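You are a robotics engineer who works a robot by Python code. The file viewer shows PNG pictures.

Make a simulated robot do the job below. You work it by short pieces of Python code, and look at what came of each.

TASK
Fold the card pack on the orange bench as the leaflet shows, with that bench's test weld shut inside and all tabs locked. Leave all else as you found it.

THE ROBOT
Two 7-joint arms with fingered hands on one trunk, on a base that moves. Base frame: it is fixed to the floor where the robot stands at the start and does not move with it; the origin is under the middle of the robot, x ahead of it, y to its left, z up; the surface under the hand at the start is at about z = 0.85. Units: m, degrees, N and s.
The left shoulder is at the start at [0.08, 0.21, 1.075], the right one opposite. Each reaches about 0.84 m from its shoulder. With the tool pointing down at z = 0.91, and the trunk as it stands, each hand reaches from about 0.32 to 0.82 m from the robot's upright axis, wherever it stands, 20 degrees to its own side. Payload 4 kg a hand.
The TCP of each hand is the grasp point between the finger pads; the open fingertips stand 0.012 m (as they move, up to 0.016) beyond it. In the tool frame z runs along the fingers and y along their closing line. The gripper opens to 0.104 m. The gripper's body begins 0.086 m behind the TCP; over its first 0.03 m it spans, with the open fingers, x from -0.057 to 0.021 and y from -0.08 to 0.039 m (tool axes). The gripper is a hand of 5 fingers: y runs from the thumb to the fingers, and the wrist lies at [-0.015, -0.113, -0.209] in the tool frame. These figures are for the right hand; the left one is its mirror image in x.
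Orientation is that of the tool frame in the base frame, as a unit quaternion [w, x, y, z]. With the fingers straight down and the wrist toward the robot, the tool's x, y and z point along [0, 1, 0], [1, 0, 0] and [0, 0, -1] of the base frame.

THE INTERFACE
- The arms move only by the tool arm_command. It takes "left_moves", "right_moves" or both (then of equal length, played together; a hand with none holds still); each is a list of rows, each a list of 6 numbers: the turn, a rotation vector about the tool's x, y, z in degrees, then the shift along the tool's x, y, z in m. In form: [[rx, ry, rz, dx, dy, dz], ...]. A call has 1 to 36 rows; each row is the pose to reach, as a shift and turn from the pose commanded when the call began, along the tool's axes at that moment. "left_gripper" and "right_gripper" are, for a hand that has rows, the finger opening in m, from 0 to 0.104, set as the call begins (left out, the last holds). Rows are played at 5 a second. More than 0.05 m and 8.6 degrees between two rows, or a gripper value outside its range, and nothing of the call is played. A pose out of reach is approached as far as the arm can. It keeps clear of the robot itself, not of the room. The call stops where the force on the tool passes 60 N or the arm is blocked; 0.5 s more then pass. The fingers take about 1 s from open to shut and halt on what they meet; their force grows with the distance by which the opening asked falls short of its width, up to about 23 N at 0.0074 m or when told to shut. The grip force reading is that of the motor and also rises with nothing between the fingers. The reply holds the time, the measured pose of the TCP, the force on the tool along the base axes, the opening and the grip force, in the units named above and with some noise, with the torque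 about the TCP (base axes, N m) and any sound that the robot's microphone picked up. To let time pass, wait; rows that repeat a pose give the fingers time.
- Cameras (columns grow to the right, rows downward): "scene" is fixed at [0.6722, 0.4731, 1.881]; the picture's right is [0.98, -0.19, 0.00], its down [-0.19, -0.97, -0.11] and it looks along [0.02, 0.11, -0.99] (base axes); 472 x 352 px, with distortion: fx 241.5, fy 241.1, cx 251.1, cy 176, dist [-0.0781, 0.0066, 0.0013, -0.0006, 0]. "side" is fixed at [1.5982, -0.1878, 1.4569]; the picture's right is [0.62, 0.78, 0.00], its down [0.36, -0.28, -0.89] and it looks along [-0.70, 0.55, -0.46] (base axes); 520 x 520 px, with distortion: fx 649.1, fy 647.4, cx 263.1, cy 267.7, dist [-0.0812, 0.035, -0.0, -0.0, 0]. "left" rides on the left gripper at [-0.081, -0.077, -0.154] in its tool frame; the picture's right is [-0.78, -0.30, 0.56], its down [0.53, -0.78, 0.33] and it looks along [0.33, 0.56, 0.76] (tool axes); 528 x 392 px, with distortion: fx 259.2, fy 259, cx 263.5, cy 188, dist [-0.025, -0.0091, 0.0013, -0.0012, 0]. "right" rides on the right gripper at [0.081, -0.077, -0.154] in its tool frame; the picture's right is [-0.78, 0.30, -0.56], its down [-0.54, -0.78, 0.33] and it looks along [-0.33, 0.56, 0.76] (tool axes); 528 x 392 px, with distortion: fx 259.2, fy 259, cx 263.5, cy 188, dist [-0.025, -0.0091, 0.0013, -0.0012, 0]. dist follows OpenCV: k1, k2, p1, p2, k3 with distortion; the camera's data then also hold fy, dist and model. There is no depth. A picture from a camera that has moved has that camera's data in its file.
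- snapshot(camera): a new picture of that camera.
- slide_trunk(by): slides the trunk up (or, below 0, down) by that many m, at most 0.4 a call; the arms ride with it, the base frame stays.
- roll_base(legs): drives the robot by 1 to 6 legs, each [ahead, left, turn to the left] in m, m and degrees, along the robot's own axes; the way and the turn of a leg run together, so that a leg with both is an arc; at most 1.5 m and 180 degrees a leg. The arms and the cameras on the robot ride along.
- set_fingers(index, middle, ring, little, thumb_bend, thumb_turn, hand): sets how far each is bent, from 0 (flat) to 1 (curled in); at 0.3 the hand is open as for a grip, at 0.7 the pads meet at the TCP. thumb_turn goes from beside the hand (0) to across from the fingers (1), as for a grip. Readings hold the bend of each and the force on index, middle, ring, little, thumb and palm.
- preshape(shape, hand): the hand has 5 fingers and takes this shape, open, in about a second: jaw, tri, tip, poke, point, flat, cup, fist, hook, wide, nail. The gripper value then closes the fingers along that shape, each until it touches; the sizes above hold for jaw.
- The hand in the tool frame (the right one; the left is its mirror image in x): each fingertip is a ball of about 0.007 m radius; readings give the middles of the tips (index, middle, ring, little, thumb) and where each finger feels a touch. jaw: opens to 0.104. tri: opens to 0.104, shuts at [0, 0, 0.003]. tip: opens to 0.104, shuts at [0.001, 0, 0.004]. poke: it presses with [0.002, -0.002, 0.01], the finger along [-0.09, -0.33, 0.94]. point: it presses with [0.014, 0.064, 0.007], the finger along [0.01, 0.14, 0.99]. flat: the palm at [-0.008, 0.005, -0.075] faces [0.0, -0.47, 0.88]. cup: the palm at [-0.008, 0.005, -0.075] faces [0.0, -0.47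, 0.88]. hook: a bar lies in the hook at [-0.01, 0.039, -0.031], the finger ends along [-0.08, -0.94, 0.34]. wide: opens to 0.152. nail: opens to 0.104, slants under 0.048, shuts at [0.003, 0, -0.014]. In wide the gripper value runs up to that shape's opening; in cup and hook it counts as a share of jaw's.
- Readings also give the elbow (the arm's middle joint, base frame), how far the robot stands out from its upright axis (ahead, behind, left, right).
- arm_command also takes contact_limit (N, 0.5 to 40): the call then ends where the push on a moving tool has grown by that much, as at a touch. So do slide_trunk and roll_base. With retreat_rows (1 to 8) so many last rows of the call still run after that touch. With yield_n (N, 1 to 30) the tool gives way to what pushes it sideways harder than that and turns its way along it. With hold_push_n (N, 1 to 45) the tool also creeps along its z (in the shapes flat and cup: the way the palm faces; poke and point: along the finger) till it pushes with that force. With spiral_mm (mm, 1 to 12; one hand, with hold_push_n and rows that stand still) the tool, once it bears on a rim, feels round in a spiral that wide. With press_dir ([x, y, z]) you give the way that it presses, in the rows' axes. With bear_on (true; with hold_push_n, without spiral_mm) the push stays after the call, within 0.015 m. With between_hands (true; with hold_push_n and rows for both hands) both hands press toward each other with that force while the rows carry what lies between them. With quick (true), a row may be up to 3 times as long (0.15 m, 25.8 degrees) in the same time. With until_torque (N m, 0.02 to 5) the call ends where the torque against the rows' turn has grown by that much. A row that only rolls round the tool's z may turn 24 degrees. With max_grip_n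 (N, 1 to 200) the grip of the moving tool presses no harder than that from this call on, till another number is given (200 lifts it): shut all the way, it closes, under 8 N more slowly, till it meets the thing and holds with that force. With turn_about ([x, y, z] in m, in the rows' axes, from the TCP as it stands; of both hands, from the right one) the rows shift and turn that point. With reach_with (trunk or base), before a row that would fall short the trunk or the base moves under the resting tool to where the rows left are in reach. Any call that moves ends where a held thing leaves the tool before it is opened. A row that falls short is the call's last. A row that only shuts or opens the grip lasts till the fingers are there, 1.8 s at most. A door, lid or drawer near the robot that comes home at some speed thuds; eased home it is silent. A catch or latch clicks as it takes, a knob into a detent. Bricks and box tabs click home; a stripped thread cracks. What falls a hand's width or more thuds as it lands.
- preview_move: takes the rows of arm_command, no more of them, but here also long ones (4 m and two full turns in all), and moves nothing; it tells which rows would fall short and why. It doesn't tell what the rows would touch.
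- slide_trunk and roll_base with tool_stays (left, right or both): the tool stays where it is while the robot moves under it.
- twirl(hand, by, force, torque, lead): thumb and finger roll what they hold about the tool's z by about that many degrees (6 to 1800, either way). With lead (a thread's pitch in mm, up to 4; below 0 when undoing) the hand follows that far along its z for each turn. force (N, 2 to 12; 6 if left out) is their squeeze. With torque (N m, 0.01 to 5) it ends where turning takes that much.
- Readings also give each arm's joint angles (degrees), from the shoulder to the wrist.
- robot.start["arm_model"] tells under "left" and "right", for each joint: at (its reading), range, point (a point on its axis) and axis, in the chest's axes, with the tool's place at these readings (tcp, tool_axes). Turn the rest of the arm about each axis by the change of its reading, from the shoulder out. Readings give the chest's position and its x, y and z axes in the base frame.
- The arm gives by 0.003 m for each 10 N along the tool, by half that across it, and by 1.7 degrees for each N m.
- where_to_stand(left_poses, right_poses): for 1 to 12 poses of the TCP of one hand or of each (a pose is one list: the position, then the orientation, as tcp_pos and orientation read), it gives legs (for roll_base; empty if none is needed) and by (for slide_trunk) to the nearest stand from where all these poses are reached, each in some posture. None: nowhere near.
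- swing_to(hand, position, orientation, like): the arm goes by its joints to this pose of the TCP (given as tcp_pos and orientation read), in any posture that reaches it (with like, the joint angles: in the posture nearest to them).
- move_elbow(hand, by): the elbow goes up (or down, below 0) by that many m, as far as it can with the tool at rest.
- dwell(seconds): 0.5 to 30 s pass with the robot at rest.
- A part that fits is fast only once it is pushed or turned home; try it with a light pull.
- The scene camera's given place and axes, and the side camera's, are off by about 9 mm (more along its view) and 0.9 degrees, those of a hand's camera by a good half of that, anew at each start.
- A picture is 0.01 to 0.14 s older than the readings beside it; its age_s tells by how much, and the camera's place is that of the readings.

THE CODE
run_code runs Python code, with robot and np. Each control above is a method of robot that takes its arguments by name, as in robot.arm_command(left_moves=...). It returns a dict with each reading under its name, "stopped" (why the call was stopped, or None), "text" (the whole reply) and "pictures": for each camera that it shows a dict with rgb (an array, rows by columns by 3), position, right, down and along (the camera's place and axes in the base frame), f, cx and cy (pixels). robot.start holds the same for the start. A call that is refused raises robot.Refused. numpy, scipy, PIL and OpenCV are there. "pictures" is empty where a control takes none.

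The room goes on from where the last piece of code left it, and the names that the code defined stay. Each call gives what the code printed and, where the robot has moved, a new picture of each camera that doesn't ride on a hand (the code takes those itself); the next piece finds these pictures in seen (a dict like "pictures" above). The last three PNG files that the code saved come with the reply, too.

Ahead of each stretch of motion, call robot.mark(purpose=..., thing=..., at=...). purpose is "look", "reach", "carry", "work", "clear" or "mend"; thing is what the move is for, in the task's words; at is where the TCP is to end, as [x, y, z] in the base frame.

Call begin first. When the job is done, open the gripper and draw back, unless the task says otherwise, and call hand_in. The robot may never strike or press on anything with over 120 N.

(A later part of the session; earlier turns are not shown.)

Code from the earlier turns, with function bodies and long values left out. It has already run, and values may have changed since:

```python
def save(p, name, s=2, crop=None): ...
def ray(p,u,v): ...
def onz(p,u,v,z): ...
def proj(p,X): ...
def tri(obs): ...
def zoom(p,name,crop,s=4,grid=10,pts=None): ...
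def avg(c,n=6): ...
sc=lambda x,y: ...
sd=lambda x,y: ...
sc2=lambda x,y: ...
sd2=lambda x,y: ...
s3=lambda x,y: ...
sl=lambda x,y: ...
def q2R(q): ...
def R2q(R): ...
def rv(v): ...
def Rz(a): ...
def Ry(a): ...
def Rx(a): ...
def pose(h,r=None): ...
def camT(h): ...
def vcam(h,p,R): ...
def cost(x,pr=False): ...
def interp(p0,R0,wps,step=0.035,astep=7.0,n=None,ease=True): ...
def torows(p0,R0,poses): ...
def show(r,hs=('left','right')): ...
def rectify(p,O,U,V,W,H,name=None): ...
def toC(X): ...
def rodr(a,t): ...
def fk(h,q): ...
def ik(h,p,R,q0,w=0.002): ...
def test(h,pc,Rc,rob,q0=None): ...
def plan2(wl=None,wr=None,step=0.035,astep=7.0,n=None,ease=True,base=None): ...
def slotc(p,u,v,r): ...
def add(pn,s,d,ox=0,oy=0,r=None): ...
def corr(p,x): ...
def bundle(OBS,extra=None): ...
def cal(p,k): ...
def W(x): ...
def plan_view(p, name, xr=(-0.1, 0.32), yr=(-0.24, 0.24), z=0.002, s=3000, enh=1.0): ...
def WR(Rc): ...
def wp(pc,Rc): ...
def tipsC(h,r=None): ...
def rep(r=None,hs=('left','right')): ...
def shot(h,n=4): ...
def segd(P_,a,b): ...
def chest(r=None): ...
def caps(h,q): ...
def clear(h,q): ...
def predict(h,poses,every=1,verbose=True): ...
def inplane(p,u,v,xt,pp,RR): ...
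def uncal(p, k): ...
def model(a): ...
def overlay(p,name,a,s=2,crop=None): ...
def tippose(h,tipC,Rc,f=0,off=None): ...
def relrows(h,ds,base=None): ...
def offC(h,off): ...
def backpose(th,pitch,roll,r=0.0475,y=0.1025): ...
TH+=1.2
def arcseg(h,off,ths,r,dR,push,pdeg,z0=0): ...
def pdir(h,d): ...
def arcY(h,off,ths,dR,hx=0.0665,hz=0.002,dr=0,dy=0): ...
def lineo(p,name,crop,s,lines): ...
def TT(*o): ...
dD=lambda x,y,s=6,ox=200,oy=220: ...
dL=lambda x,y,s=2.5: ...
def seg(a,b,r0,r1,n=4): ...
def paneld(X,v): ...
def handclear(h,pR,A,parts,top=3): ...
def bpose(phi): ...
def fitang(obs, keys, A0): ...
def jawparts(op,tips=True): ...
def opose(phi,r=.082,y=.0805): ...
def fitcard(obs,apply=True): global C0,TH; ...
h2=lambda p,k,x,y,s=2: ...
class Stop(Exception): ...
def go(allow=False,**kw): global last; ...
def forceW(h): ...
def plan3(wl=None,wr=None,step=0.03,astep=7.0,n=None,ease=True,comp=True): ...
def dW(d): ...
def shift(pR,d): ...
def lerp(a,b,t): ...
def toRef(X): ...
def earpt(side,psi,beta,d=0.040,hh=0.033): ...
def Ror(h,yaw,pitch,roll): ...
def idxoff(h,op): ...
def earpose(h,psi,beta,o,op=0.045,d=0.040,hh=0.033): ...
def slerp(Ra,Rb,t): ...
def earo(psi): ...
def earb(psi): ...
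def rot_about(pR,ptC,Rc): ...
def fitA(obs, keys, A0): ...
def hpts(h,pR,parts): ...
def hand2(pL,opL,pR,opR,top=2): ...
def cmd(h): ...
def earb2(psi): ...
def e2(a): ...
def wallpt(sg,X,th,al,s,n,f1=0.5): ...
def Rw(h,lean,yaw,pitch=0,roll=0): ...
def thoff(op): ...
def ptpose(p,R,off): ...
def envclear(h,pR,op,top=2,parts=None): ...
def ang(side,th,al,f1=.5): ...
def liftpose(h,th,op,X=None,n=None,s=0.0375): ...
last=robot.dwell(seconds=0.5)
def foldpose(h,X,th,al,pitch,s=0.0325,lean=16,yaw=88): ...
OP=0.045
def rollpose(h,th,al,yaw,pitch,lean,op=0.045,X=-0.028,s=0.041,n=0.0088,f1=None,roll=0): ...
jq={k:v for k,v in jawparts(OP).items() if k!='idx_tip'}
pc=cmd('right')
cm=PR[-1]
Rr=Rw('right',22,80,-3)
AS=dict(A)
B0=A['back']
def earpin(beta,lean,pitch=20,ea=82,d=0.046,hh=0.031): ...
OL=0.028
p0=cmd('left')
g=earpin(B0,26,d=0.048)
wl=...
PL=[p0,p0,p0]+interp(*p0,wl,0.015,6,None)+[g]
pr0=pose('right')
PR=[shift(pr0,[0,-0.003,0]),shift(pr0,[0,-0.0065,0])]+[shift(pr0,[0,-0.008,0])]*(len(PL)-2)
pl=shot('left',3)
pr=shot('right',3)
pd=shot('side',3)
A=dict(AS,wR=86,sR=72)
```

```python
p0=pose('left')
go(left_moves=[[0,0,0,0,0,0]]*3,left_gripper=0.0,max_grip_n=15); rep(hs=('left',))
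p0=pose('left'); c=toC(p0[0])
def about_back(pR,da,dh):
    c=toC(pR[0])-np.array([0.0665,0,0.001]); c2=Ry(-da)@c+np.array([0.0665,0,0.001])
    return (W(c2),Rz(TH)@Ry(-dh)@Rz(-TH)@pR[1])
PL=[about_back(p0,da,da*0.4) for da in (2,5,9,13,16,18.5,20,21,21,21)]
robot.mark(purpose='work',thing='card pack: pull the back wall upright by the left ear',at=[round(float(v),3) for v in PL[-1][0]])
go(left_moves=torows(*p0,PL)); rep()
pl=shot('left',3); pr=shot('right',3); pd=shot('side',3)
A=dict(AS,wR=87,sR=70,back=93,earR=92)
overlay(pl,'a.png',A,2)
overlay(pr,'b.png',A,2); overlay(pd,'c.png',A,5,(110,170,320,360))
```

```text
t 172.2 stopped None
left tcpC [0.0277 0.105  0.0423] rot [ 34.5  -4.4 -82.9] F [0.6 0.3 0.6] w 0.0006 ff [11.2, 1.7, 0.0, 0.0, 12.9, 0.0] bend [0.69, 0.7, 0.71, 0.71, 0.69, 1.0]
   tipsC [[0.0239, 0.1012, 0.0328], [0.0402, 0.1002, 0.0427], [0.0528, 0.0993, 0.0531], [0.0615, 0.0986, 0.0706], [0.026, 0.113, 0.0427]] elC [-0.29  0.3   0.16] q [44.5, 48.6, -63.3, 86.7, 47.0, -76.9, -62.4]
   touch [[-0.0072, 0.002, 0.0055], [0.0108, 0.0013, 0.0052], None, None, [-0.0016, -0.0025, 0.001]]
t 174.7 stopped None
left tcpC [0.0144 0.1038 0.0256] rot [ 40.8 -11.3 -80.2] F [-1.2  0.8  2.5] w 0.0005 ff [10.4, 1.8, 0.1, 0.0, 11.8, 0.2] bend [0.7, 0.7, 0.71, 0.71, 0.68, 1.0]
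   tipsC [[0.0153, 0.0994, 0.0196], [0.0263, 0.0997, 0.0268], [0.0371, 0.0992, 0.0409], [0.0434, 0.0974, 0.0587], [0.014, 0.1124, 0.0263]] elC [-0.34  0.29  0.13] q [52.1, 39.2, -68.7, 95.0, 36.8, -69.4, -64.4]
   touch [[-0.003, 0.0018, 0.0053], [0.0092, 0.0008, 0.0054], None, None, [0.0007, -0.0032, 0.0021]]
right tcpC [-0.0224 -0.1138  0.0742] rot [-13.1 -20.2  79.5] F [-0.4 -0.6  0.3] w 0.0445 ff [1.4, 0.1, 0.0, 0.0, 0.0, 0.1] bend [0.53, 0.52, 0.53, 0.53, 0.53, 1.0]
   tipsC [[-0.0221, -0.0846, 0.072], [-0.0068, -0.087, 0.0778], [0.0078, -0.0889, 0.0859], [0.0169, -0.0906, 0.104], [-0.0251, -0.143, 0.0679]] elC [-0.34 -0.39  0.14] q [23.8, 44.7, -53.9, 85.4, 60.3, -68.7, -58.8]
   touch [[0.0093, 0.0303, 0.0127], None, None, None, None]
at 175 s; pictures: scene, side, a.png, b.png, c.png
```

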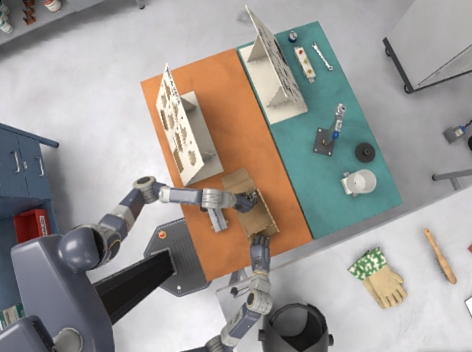

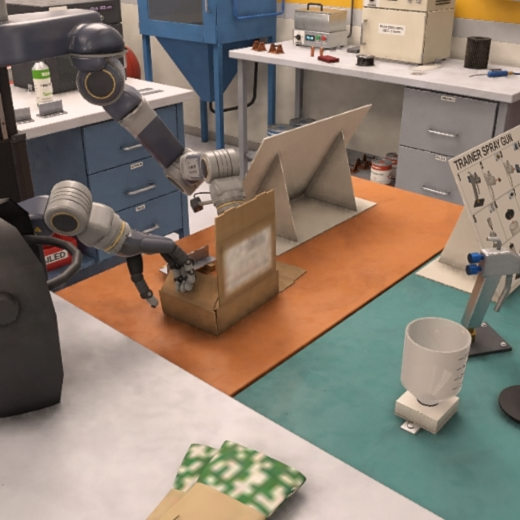

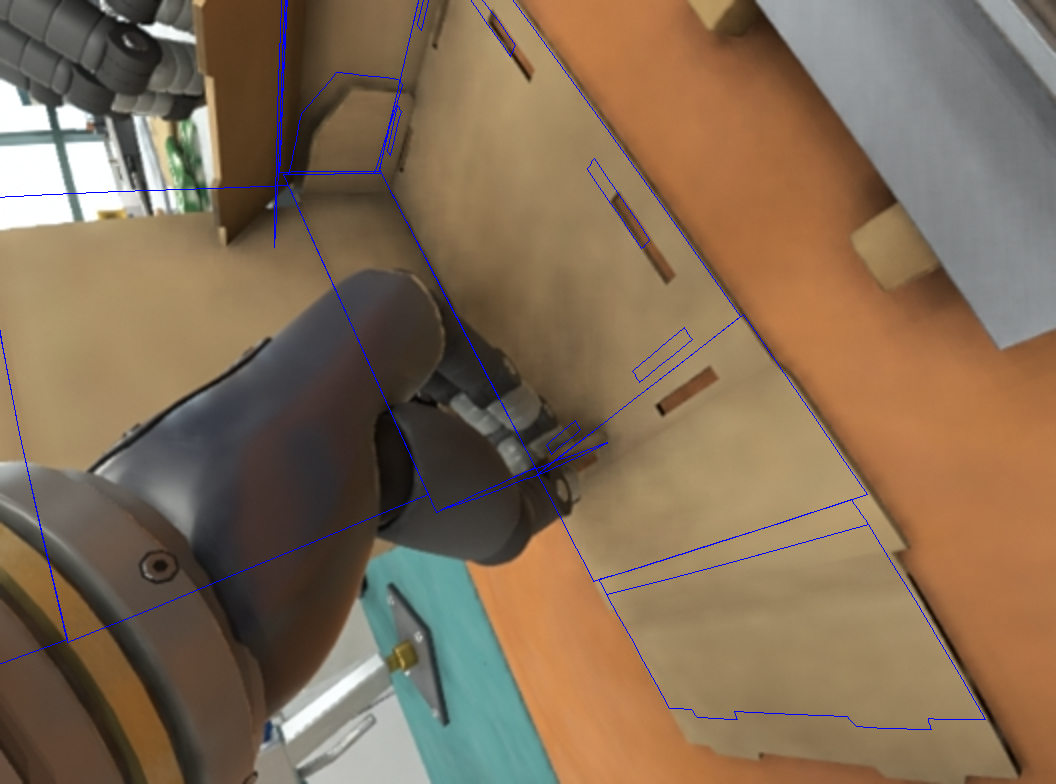

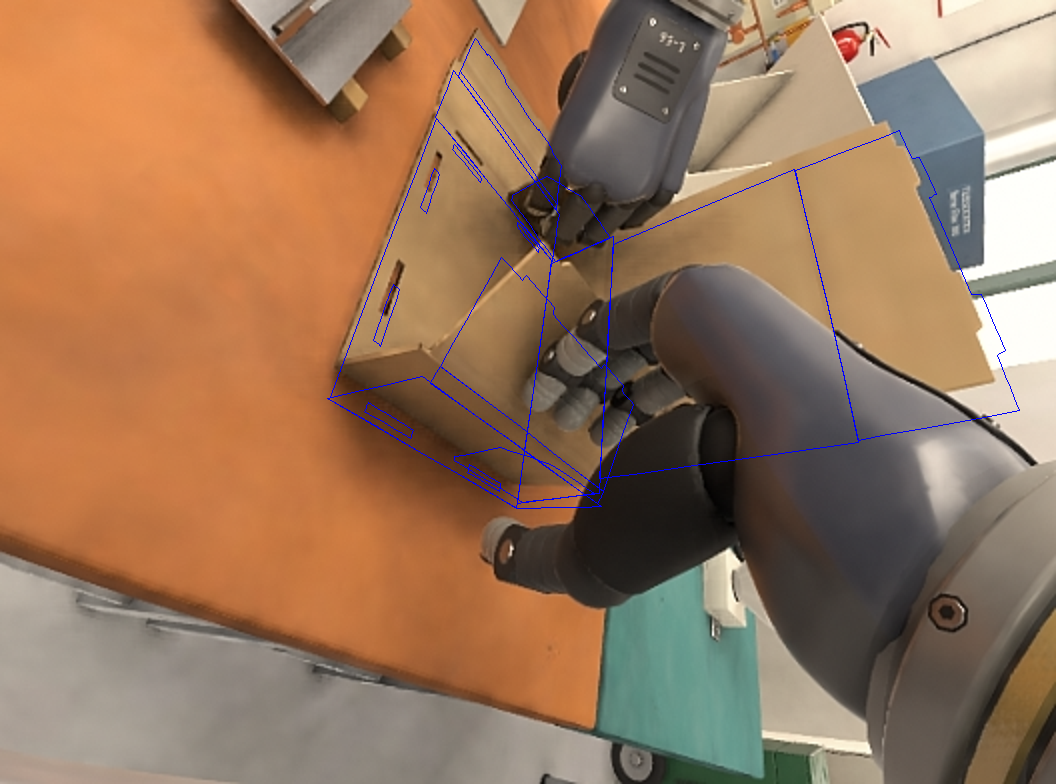

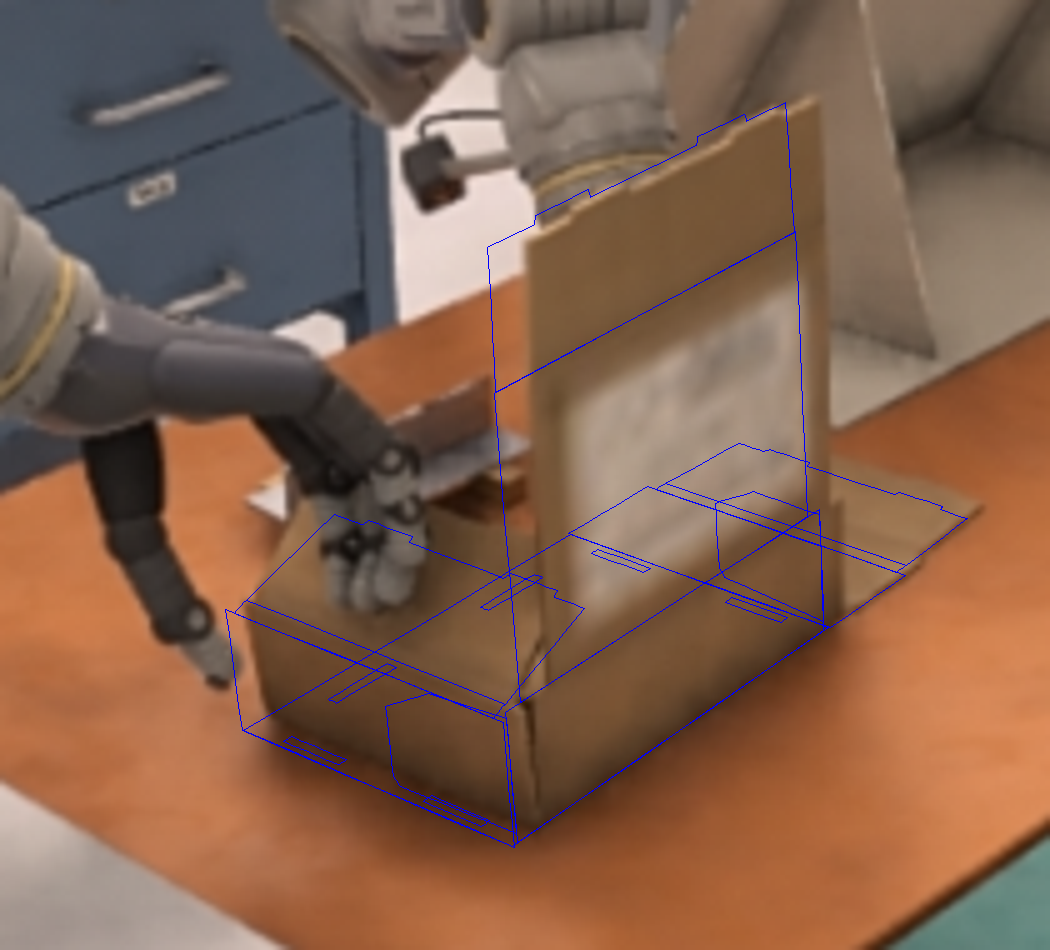

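```python
_=fitcard([h2(pr,'FL',434,175),h2(pr,'FR',392,288),h2(pr,'L1',468,148),h2(pl,'L1',687,391),h2(pl,'FL',643,238),h2(pl,'FR',511,45)])
A=fitA([(pr,'wR',3,424/2-.5,346/2-.5),(pr,'iR',11,538/2-.5,245/2-.5),(pl,'iR',2,224/2-.5,243/2-.5),(pd,'flap',10,110+820/5-.5,170+98/5-.5),(pd,'flap',1,110+530/5-.5,170+238/5-.5),(pr,'flap',10,888/2-.5,123/2-.5)],['wR','sR','back'],dict(A,earL=100))
rep()
overlay(pl,'a.png',A,2)
overlay(pr,'b.png',A,2); overlay(pd,'c.png',A,5,(110,170,320,360))
```

```text
card moved [-0.0008  0.0147  0.1721] res [ 0.4 -1.4  0.9  0.9  1.4  0.5  0.   1.3  0.3 -1.4 -0.2 -0.5]
C0 [0.6739 0.4396 0.8003] TH 15.808411294839146
{'back': 91.4, 'earL': 100, 'earR': 92, 'wR': 82.0, 'sR': 50.6, 'iR': 3.8000000000000034} [ 1.3  3.4  2.9 -0.3  0.7  2.4  0.1 -0.9 -0.1 -0.3  2.8 -0.3]
t 174.7 stopped None
left tcpC [0.0155 0.0891 0.0256] rot [ 40.8 -11.4 -80.3] F [-1.2  0.8  2.5] w 0.0005 ff [10.4, 1.8, 0.1, 0.0, 11.8, 0.2] bend [0.7, 0.7, 0.71, 0.71, 0.68, 1.0]
   tipsC [[0.0164, 0.0847, 0.0196], [0.0274, 0.085, 0.0268], [0.0382, 0.0844, 0.0409], [0.0445, 0.0826, 0.0587], [0.0151, 0.0977, 0.0263]] elC [-0.34  0.28  0.13] q [52.1, 39.2, -68.7, 95.0, 36.8, -69.4, -64.4]
   touch [[-0.003, 0.0018, 0.0053], [0.0092, 0.0008, 0.0054], None, None, [0.0007, -0.0032, 0.0021]]
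right tcpC [-0.0219 -0.1283  0.0742] rot [-13.2 -20.2  79.3] F [-0.4 -0.6  0.3] w 0.0445 ff [1.4, 0.1, 0.0, 0.0, 0.0, 0.1] bend [0.53, 0.52, 0.53, 0.53, 0.53, 1.0]
   tipsC [[-0.0216, -0.0992, 0.072], [-0.0062, -0.1016, 0.0778], [0.0083, -0.1036, 0.0859], [0.0174, -0.1053, 0.104], [-0.0248, -0.1575, 0.0679]] elC [-0.34 -0.4   0.14] q [23.8, 44.7, -53.9, 85.4, 60.3, -68.7, -58.8]
   touch [[0.0093, 0.0303, 0.0127], None, None, None, None]
at 175 s; pictures: a.png, b.png, c.png
```

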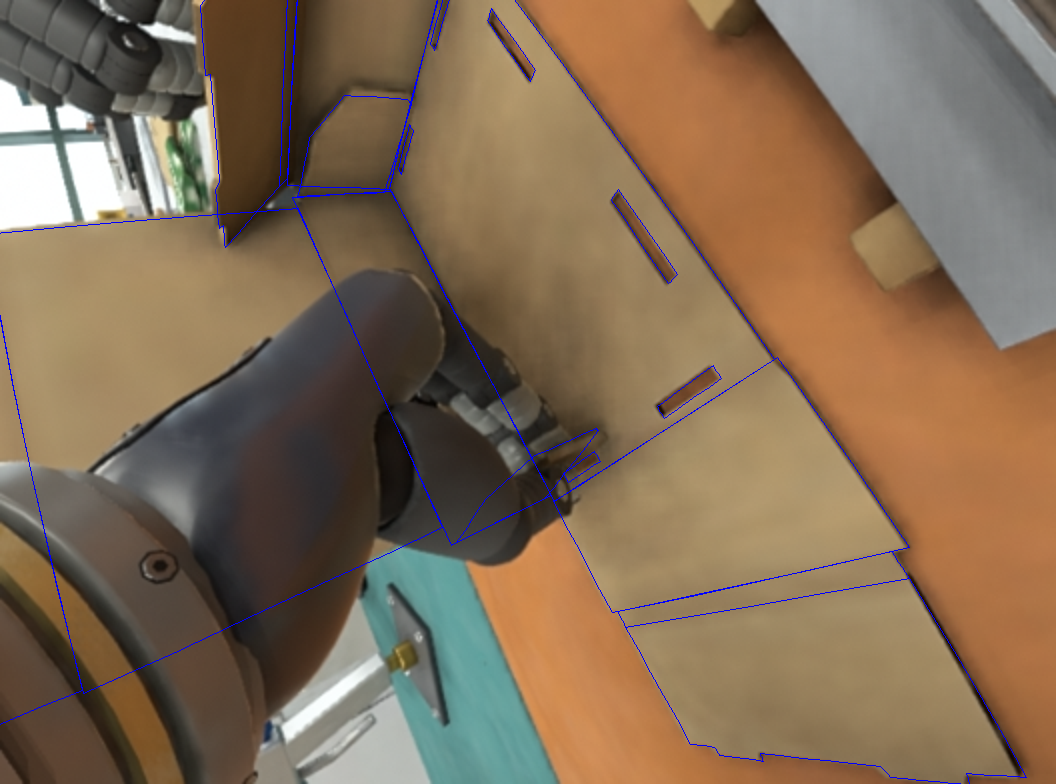

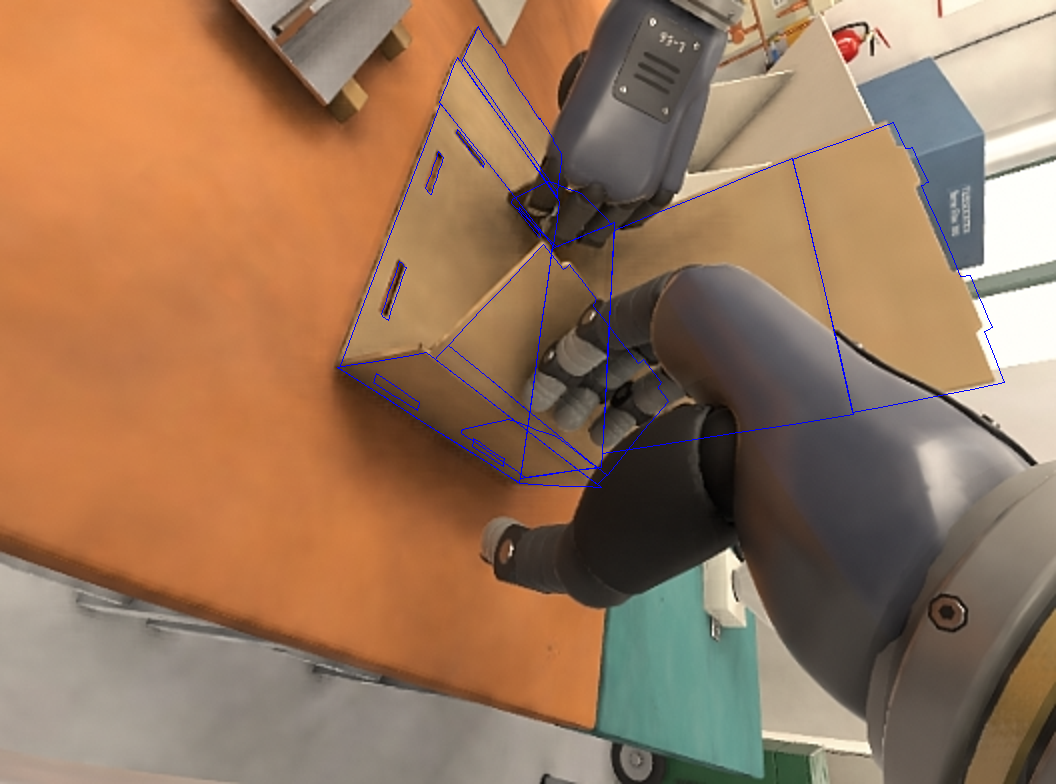

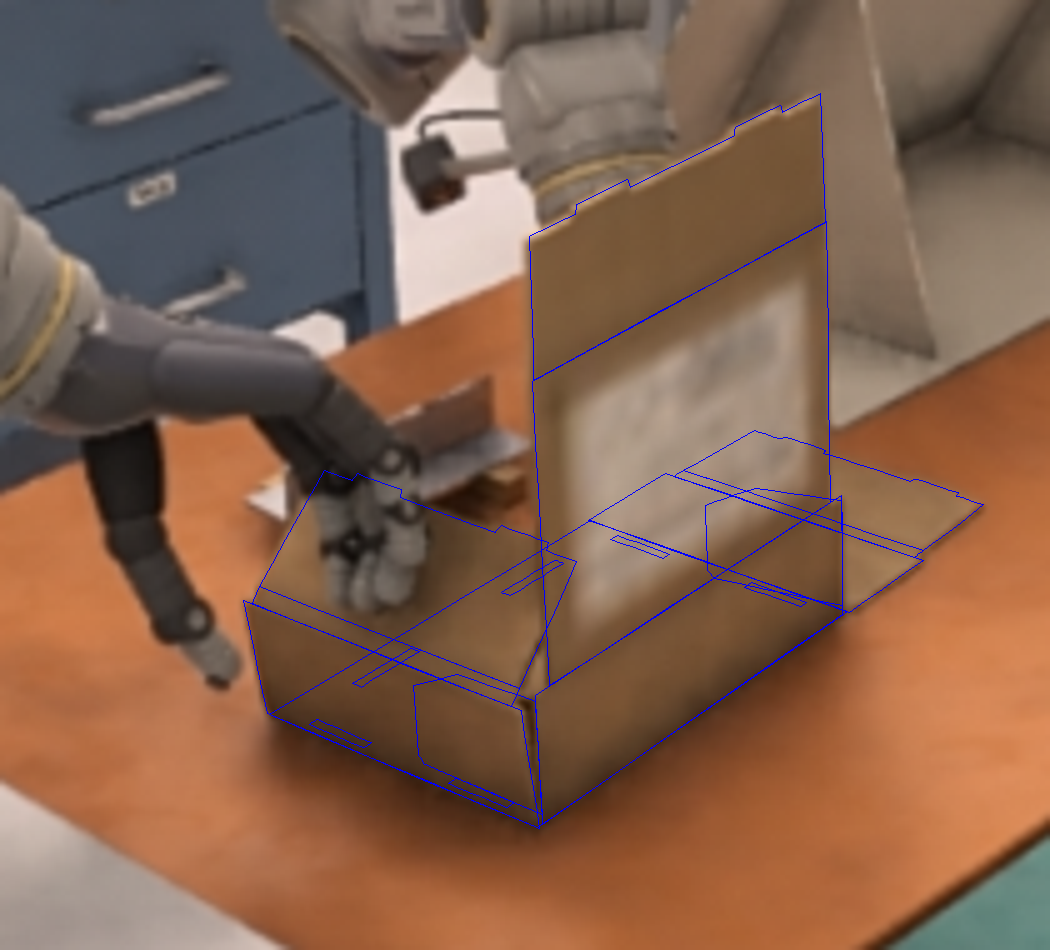

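```python
AS=dict(back=92,earL=100,earR=90)
pc=pose('left'); pr0=pose('right')
RO=[(86,52,.016),(89,50,.026),(90,50,.036),(90,53,.044),(90,62,.044),(90,73,.0425),(90,84,.041),(90,94,.0395),(90,103,.038),(90,103,.038)]
PR=[pr0,pr0]+[rollpose('right',th,al,80,-3,21,X=-0.022,s=s_) for th,al,s_ in RO]
PL=[shift(pc,[0,0,-0.004]),shift(pc,[0,0,-0.007])]+[shift(pc,[0,0,-0.007])]*len(RO)
for q in PR[2:]: print(np.round(toC(q[0]+q[1]@idxoff('right',OP)),3),np.round(toC(q[0]+q[1]@thoff(OP)),3))
print(handclear('right',PR[-1],ang('R',90,103,.9),jq,top=4),hand2(pc,0.002,PR[-1],OP))
robot.mark(purpose='work',thing='card pack: roll the right inner wall over the ear',at=[round(float(v),3) for v in PR[-1][0]])
go(left_moves=torows(*pc,PL),right_moves=torows(*pr0,PR)); rep()
pl=shot('left',3); pr=shot('right',3); pd=shot('side',3)
A=ang('R',90,103,.9)
overlay(pl,'a.png',A,2)
overlay(pr,'b.png',A,2); overlay(pd,'c.png',A,5,(110,170,320,360))
```

```text
[-0.022 -0.091  0.077] [-0.025 -0.151  0.073]
[-0.022 -0.08   0.084] [-0.025 -0.14   0.08 ]
[-0.022 -0.071  0.09 ] [-0.025 -0.131  0.086]
[-0.022 -0.063  0.093] [-0.025 -0.123  0.089]
[-0.022 -0.057  0.087] [-0.025 -0.117  0.083]
[-0.022 -0.053  0.078] [-0.025 -0.113  0.075]
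[-0.022 -0.051  0.069] [-0.025 -0.111  0.066]
[-0.022 -0.051  0.061] [-0.025 -0.111  0.057]
[-0.022 -0.052  0.055] [-0.025 -0.112  0.051]
[-0.022 -0.052  0.055] [-0.025 -0.112  0.051]
[(0.006, 'mid_tip', 'iR'), (0.006, 'th', 'wR'), (0.014, 'ring_tip', 'iR'), (0.019, 'idx_up', 'iR')] [(0.052, 'idx_up', 'idx_up'), (0.054, 'mid_up', 'idx_up')]
t 177.6 stopped None
left tcpC [0.0149 0.0889 0.024 ] rot [ 41.1 -11.5 -80.4] F [0.2 0.1 9.8] w 0.0013 ff [12.3, 1.4, 0.0, 0.0, 12.6, 0.1] bend [0.7, 0.71, 0.71, 0.71, 0.68, 1.0]
   tipsC [[0.0169, 0.0854, 0.0184], [0.0266, 0.0842, 0.0264], [0.0376, 0.0841, 0.0394], [0.0438, 0.0823, 0.0573], [0.0162, 0.0975, 0.0259]] elC [-0.34  0.28  0.12] q [52.3, 38.7, -68.9, 94.9, 36.2, -68.8, -64.6]
   touch [[-0.0016, 0.0006, 0.0049], [0.0079, 0.0023, 0.0048], None, None, [0.0016, -0.0028, 0.001]]
right tcpC [-0.022  -0.0825  0.0579] rot [-12.5 -20.3  79.6] F [1.7 0.6 3.3] w 0.0463 ff [2.5, 0.0, 0.1, 0.0, 0.0, 0.0] bend [0.51, 0.52, 0.53, 0.53, 0.53, 1.0]
   tipsC [[-0.0218, -0.05, 0.0563], [-0.0064, -0.0557, 0.0616], [0.0082, -0.0577, 0.0697], [0.0175, -0.0595, 0.0877], [-0.0246, -0.1117, 0.0514]] elC [-0.33 -0.38  0.14] q [17.6, 44.5, -55.7, 82.1, 57.5, -63.4, -55.1]
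   touch [[0.0094, 0.0337, 0.0108], None, None, None, None]
at 178 s; pictures: scene, side, a.png, b.png, c.png
```

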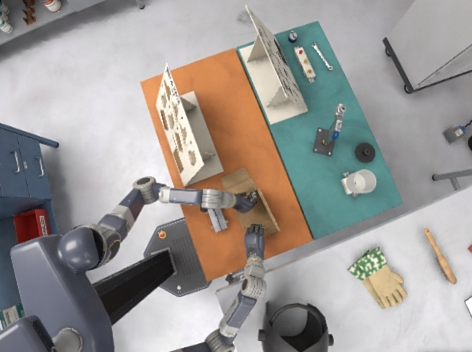

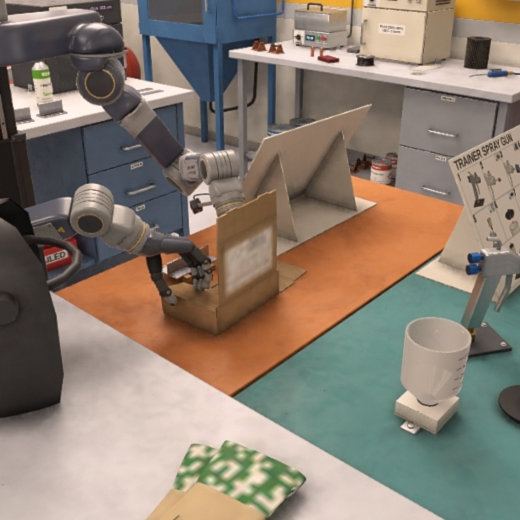

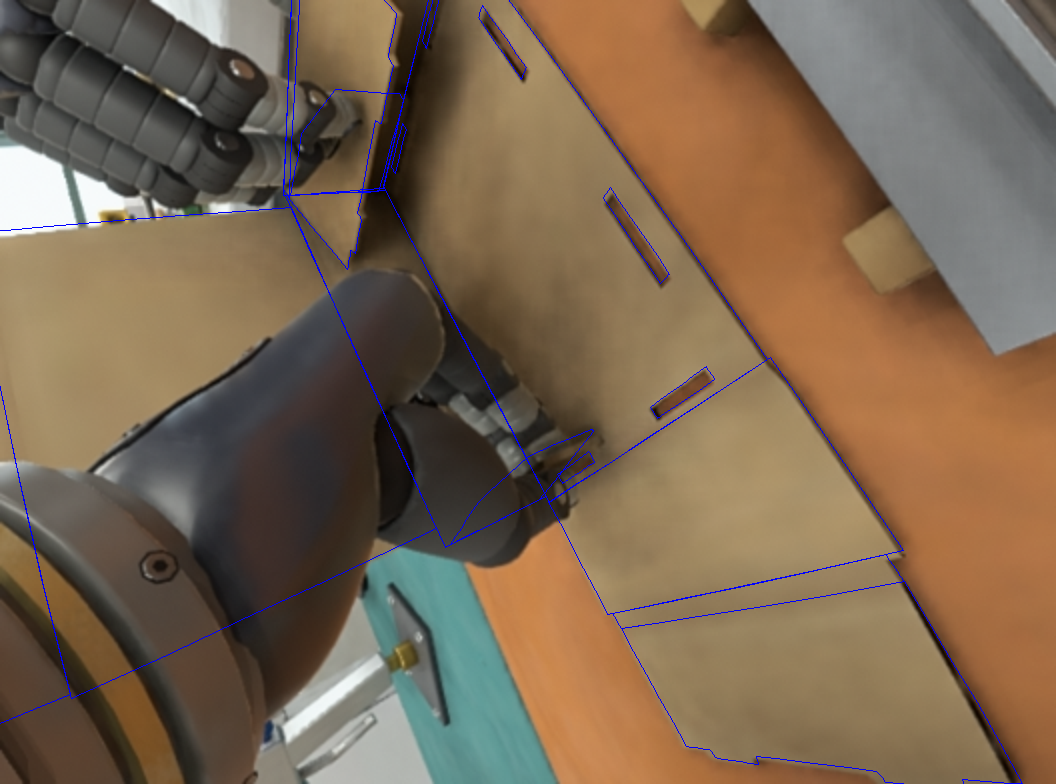

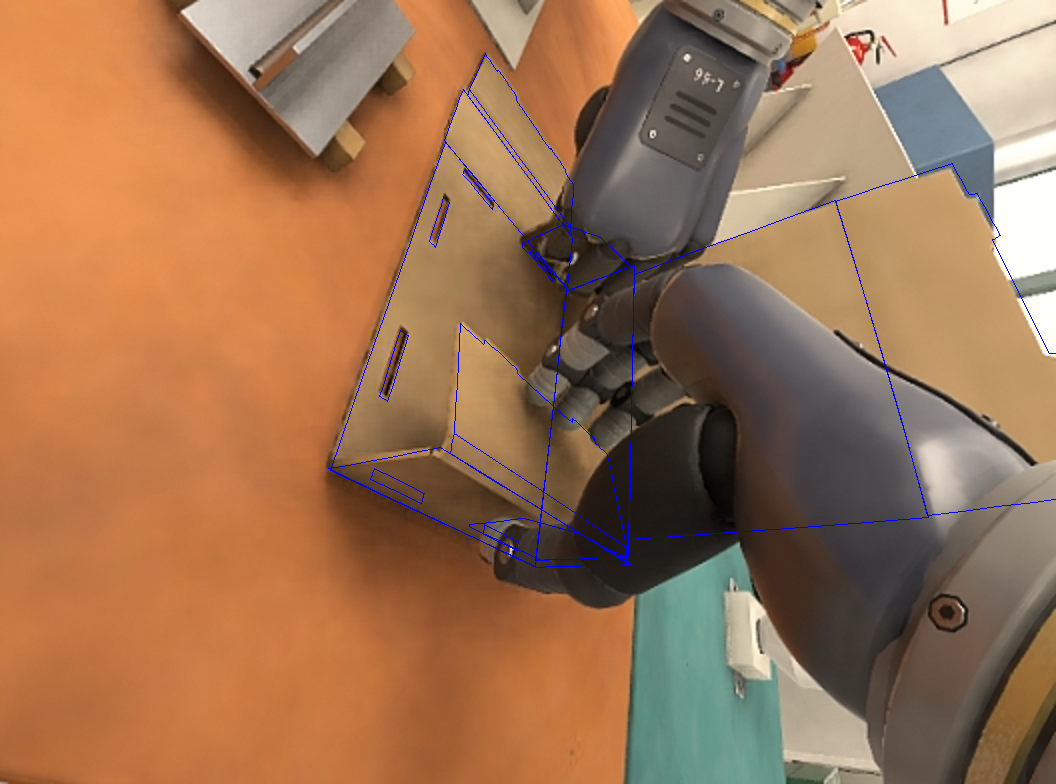

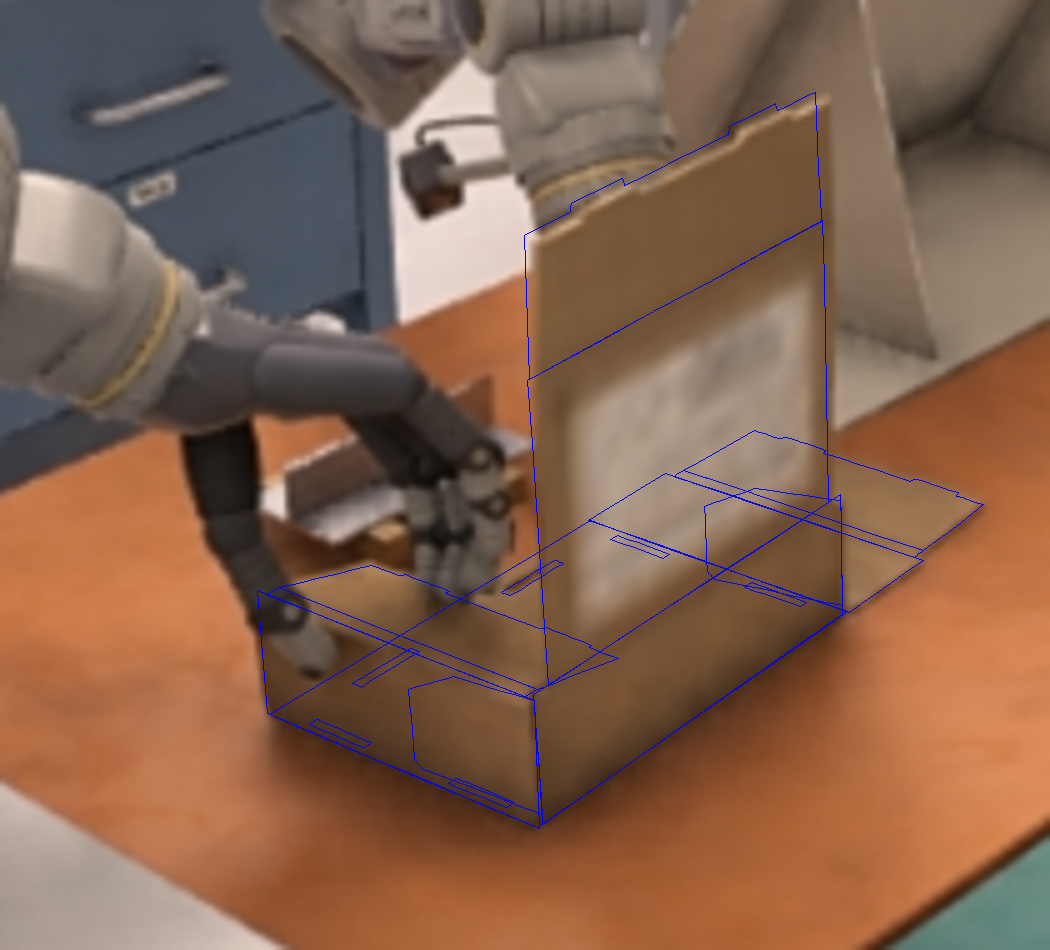

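```python
OP=0.034
pr0=PR[-1]
PR=[shift(pr0,[0,0,-d]) for d in (0.005,0.011,0.017,0.022,0.022)]
go(right_moves=torows(*pr0,PR),right_gripper=OP); rep(); print(last['right_fingertips'])
pl=shot('left',3); pr=shot('right',3); pd=shot('side',3)
A=ang('R',90,135,.7)
overlay(pl,'a.png',A,5,(100,0,260,160))
overlay(pr,'b.png',A,5,(140,160,340,320)); overlay(pd,'c.png',A,7,(140,260,260,350))
```

```text
t 179.1 stopped None
left tcpC [0.0147 0.0886 0.0238] rot [ 41.1 -11.4 -80.3] F [0.8 1.1 9.9] w 0.0019 ff [11.8, 1.1, 0.0, 0.0, 12.7, 0.0] bend [0.7, 0.71, 0.71, 0.71, 0.68, 1.0]
   tipsC [[0.0167, 0.085, 0.0182], [0.0257, 0.0841, 0.0269], [0.0374, 0.0838, 0.0392], [0.0436, 0.082, 0.0571], [0.016, 0.0972, 0.0257]] elC [-0.34  0.28  0.12] q [52.2, 38.7, -68.9, 94.8, 36.2, -68.8, -64.6]
   touch [[-0.0021, 0.0007, 0.0047], [0.0085, 0.0013, 0.0025], None, None, [0.0021, -0.0038, 0.0009]]
right tcpC [-0.0223 -0.084   0.0377] rot [-12.7 -20.2  79.6] F [-1.6 -2.7  5.1] w 0.0327 ff [0.7, 2.6, 0.0, 0.0, 5.1, 0.0] bend [0.58, 0.59, 0.61, 0.61, 0.58, 1.0]
   tipsC [[-0.0232, -0.0593, 0.0342], [-0.0079, -0.0646, 0.0402], [0.0067, -0.0697, 0.0488], [0.0153, -0.0715, 0.0668], [-0.023, -0.1058, 0.0334]] elC [-0.34 -0.37  0.14] q [17.6, 42.6, -56.1, 80.2, 57.0, -61.3, -57.5]
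   touch [[0.0059, 0.0195, 0.0066], [-0.0068, 0.0201, 0.0114], None, None, [0.0001, -0.0169, 0.0029]]
[[0.0064, 0.0237, 0.0042], [-0.0107, 0.0214, 0.004], [-0.0281, 0.0194, 0.0012], [-0.0427, 0.0209, -0.0124], [-0.0016, -0.022, 0.0025]]
at 179 s; pictures: scene, side, a.png, b.png, c.png
```

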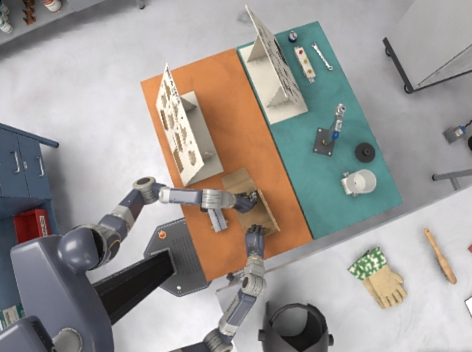

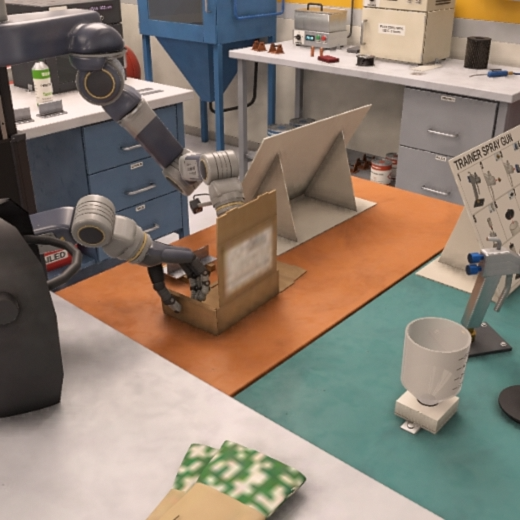

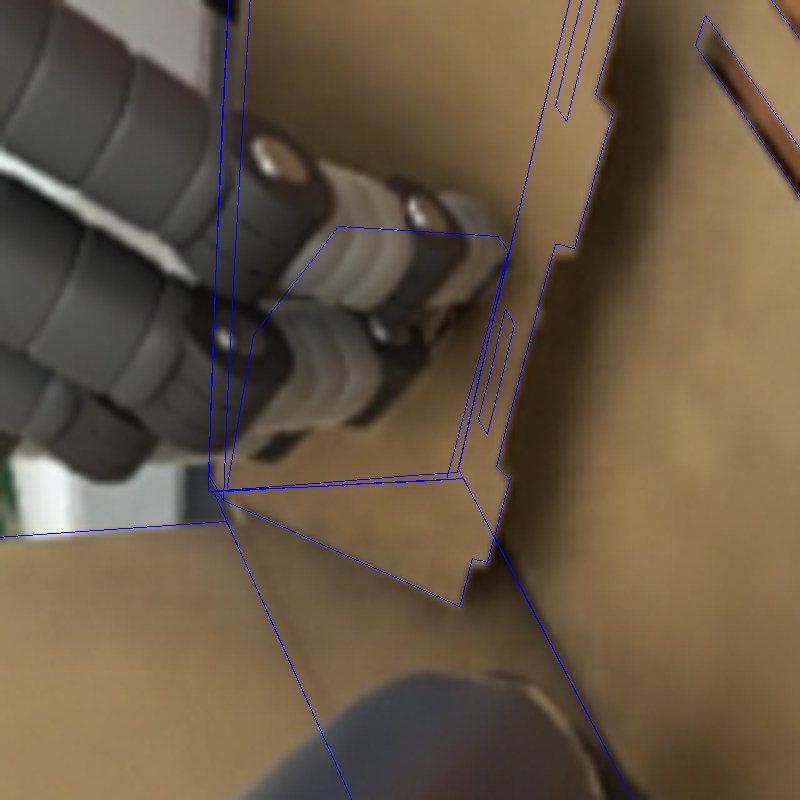

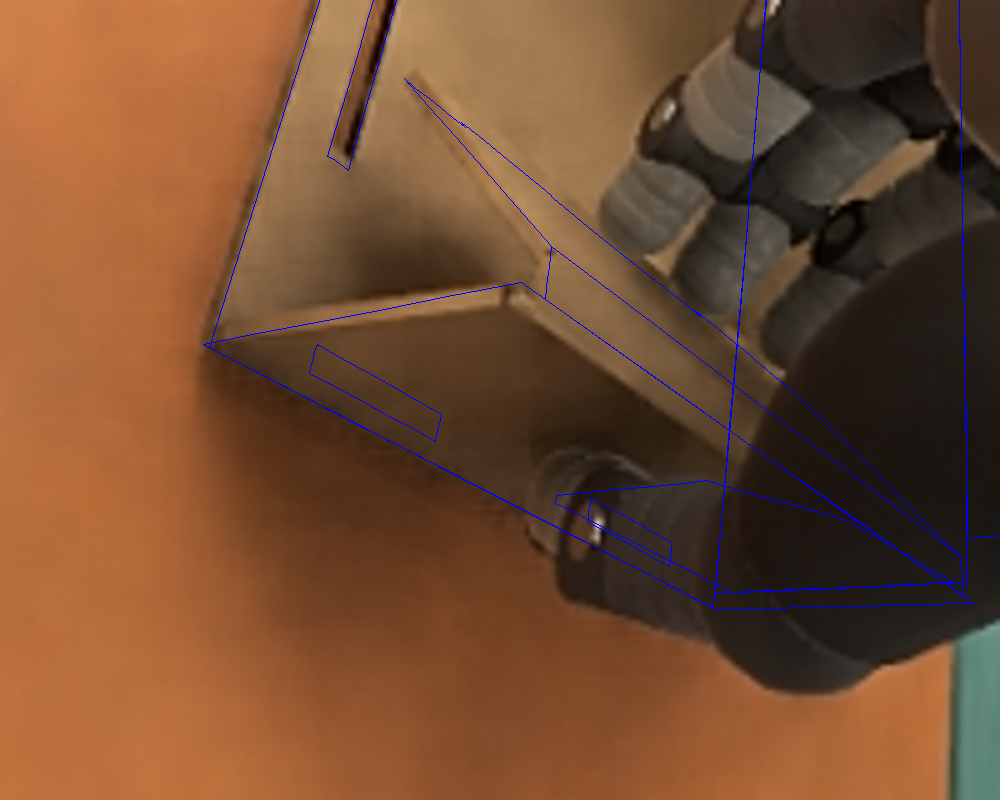

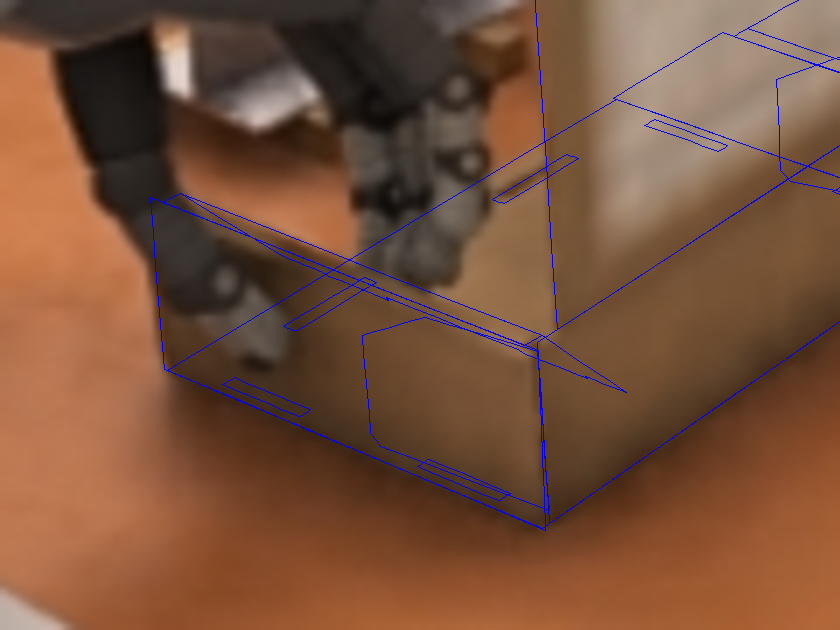

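```python
pr0=PR[-1]
PR=[shift(pr0,[0,0,-d]) for d in (0.006,0.009,0.009,0.009,0.009,0.009,0.009)]
robot.mark(purpose='work',thing='card pack: lock the right tabs',at=[round(float(v),3) for v in PR[-1][0]])
go(right_moves=torows(*pr0,PR),right_gripper=0.0,max_grip_n=18); rep(); print(last['right_fingertips'],last['right_grasp_force']); print(last['text'][:300])
pl=shot('left',3); pr=shot('right',3); pd=shot('side',3)
A=ang('R',90,180,.5)
overlay(pl,'a.png',A,5,(100,0,260,160))
overlay(pr,'b.png',A,5,(140,160,340,320)); zoom(pl,'c.png',(100,0,260,160),5,grid=1000)
```

```text
t 181.0 stopped None
left tcpC [0.0168 0.0894 0.0233] rot [ 41.3 -11.5 -80.1] F [ 1.9  2.1 11.2] w 0.0007 ff [11.2, 0.6, 0.1, 0.1, 13.2, 0.1] bend [0.7, 0.71, 0.71, 0.71, 0.68, 1.0]
   tipsC [[0.0161, 0.0863, 0.016], [0.026, 0.0876, 0.0268], [0.0395, 0.0847, 0.0388], [0.0456, 0.0829, 0.0566], [0.0175, 0.1002, 0.0243]] elC [-0.34  0.28  0.12] q [52.3, 38.7, -68.9, 94.7, 36.1, -68.7, -64.6]
   touch [[-0.0058, -0.0004, 0.0048], [0.009, -0.0037, 0.003], None, None, [0.0024, -0.005, 0.0007]]
right tcpC [-0.0218 -0.0856  0.0281] rot [-13.1 -19.8  79.6] F [-0.8 -6.1  5.2] w 0.0202 ff [2.0, 3.8, 1.7, 0.4, 14.5, 0.1] bend [0.68, 0.66, 0.64, 0.65, 0.63, 1.0]
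   tipsC [[-0.0248, -0.0724, 0.0255], [-0.0076, -0.0739, 0.0311], [0.006, -0.0741, 0.0397], [0.0168, -0.0785, 0.0557], [-0.0231, -0.0974, 0.0267]] elC [-0.34 -0.37  0.13] q [17.9, 41.7, -56.5, 79.7, 56.3, -60.6, -58.4]
   touch [[0.0062, 0.0063, 0.0026], [-0.0105, 0.0087, 0.0026], [-0.0284, 0.0098, 0.0002], [-0.0434, 0.0107, -0.0112], [0.0003, -0.0065, 0.0011]]
[[0.006, 0.0123, 0.0019], [-0.0121, 0.0138, 0.003], [-0.0277, 0.0165, 0.0], [-0.0441, 0.0153, -0.011], [-0.0003, -0.012, 0.0003]] 18.2
time: 181.0
left_tcp_pos: [0.6657, 0.5302, 0.8236]
left_orientation: [-0.204, 0.924, 0.181, 0.267]
left_ft_force: [1.3, 2.5, 11.2]
left_mean force: [1.25, 1.93, 10.2]
left_torque: [0.0, -0.11, 0.02]
left_grip_width: 0.0007
left_grasp_force: 15.0
left_shape: jaw
left_bend: [0.7, 0.71, 0.71, 0.71, 0.6
at 181 s; pictures: scene, side, a.png, b.png, c.png
```

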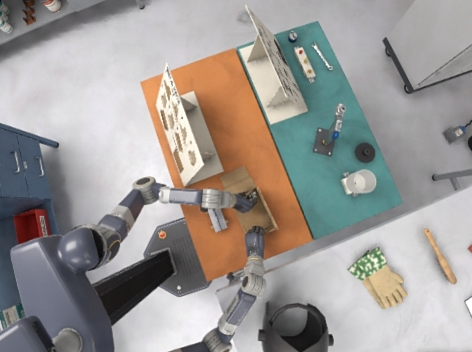

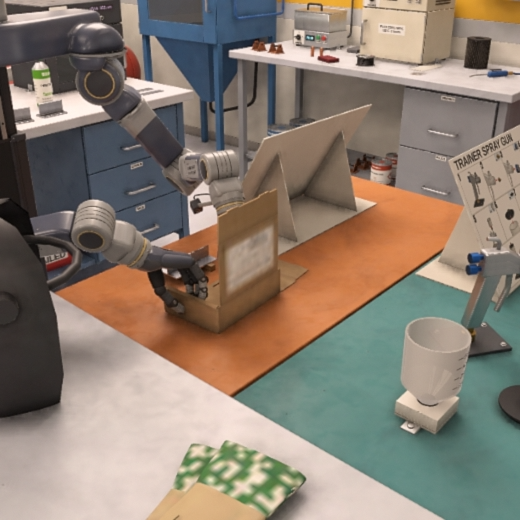

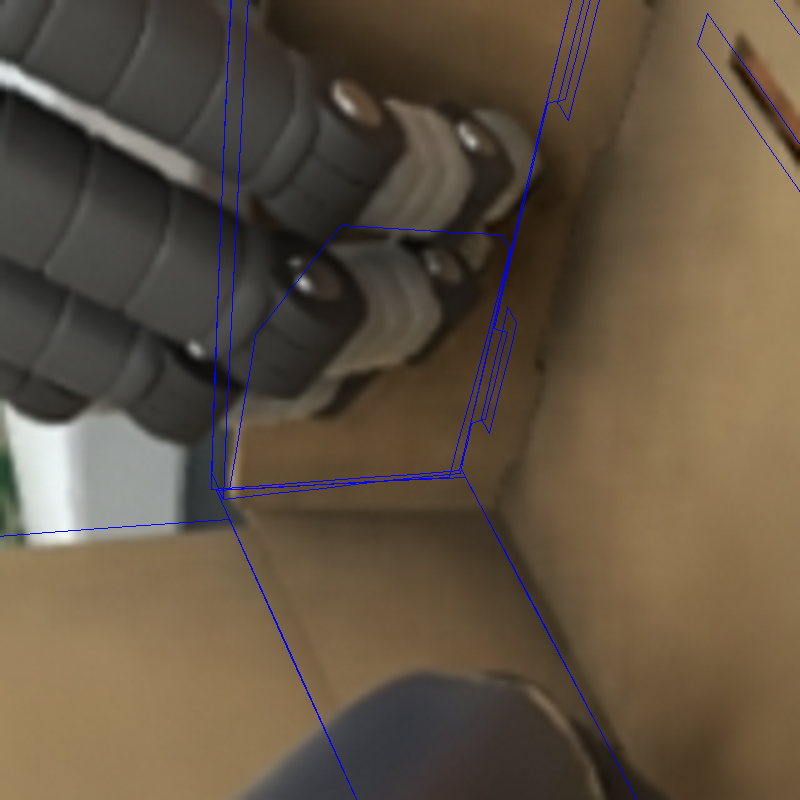

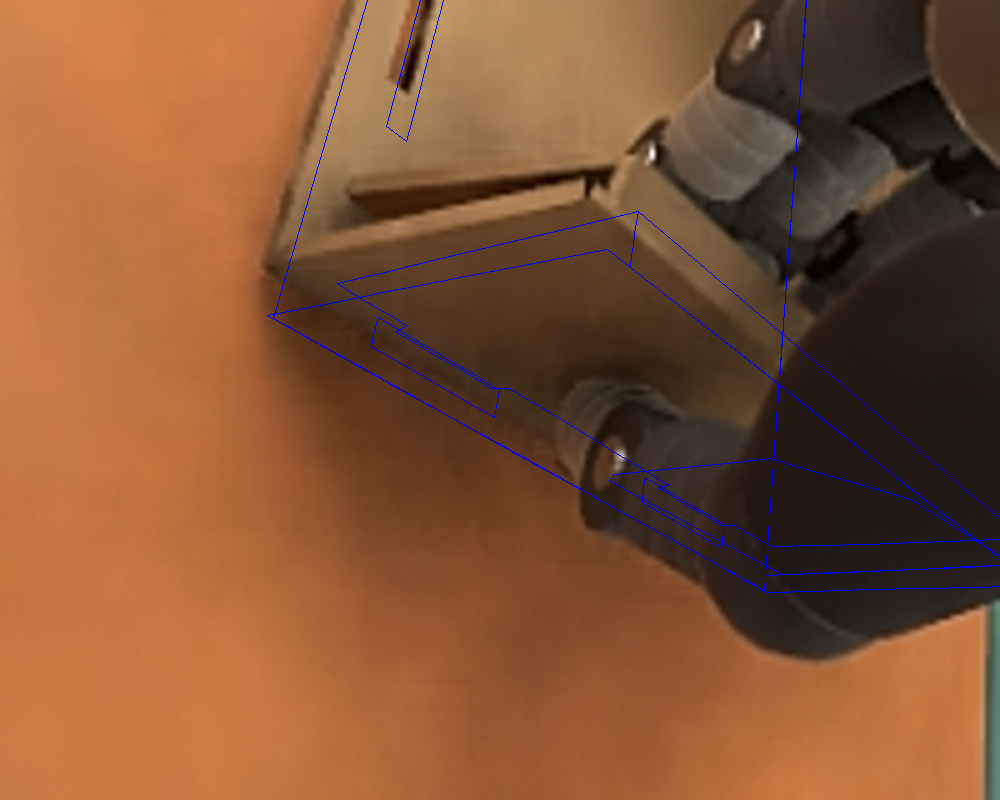

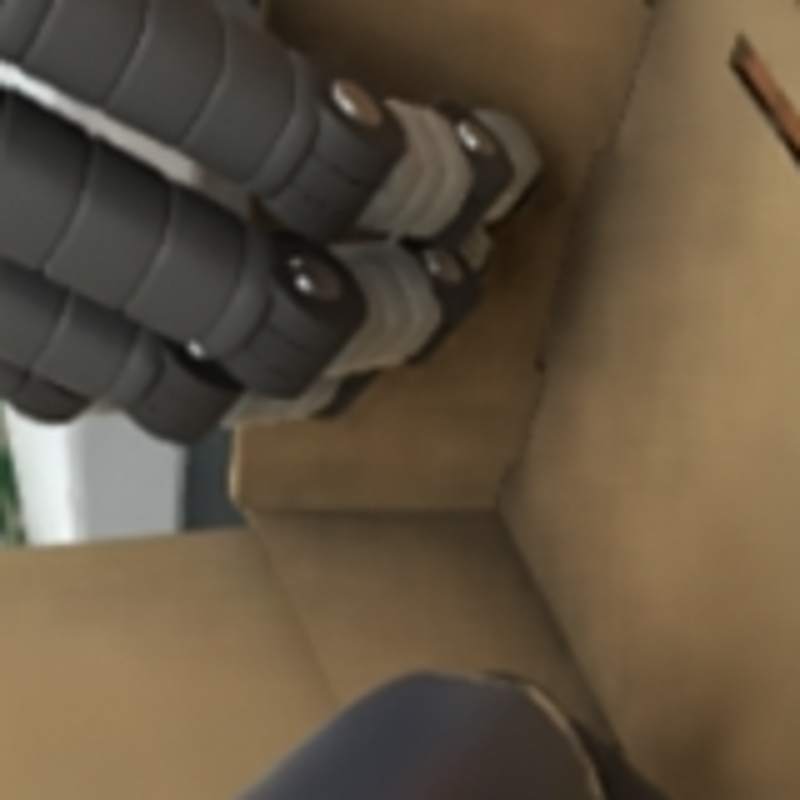

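```python
print([l for l in last['text'].split('\n') if 'sound' in l.lower() or 'click' in l.lower()])
zoom(pl,'a.png',(0,0,528,392),2,grid=1000); zoom(pr,'b.png',(0,0,528,392),2,grid=1000)
zoom(pr,'c.png',(180,170,300,260),9,grid=10)
```

```text
[]
at 181 s; pictures: a.png, b.png, c.png
```

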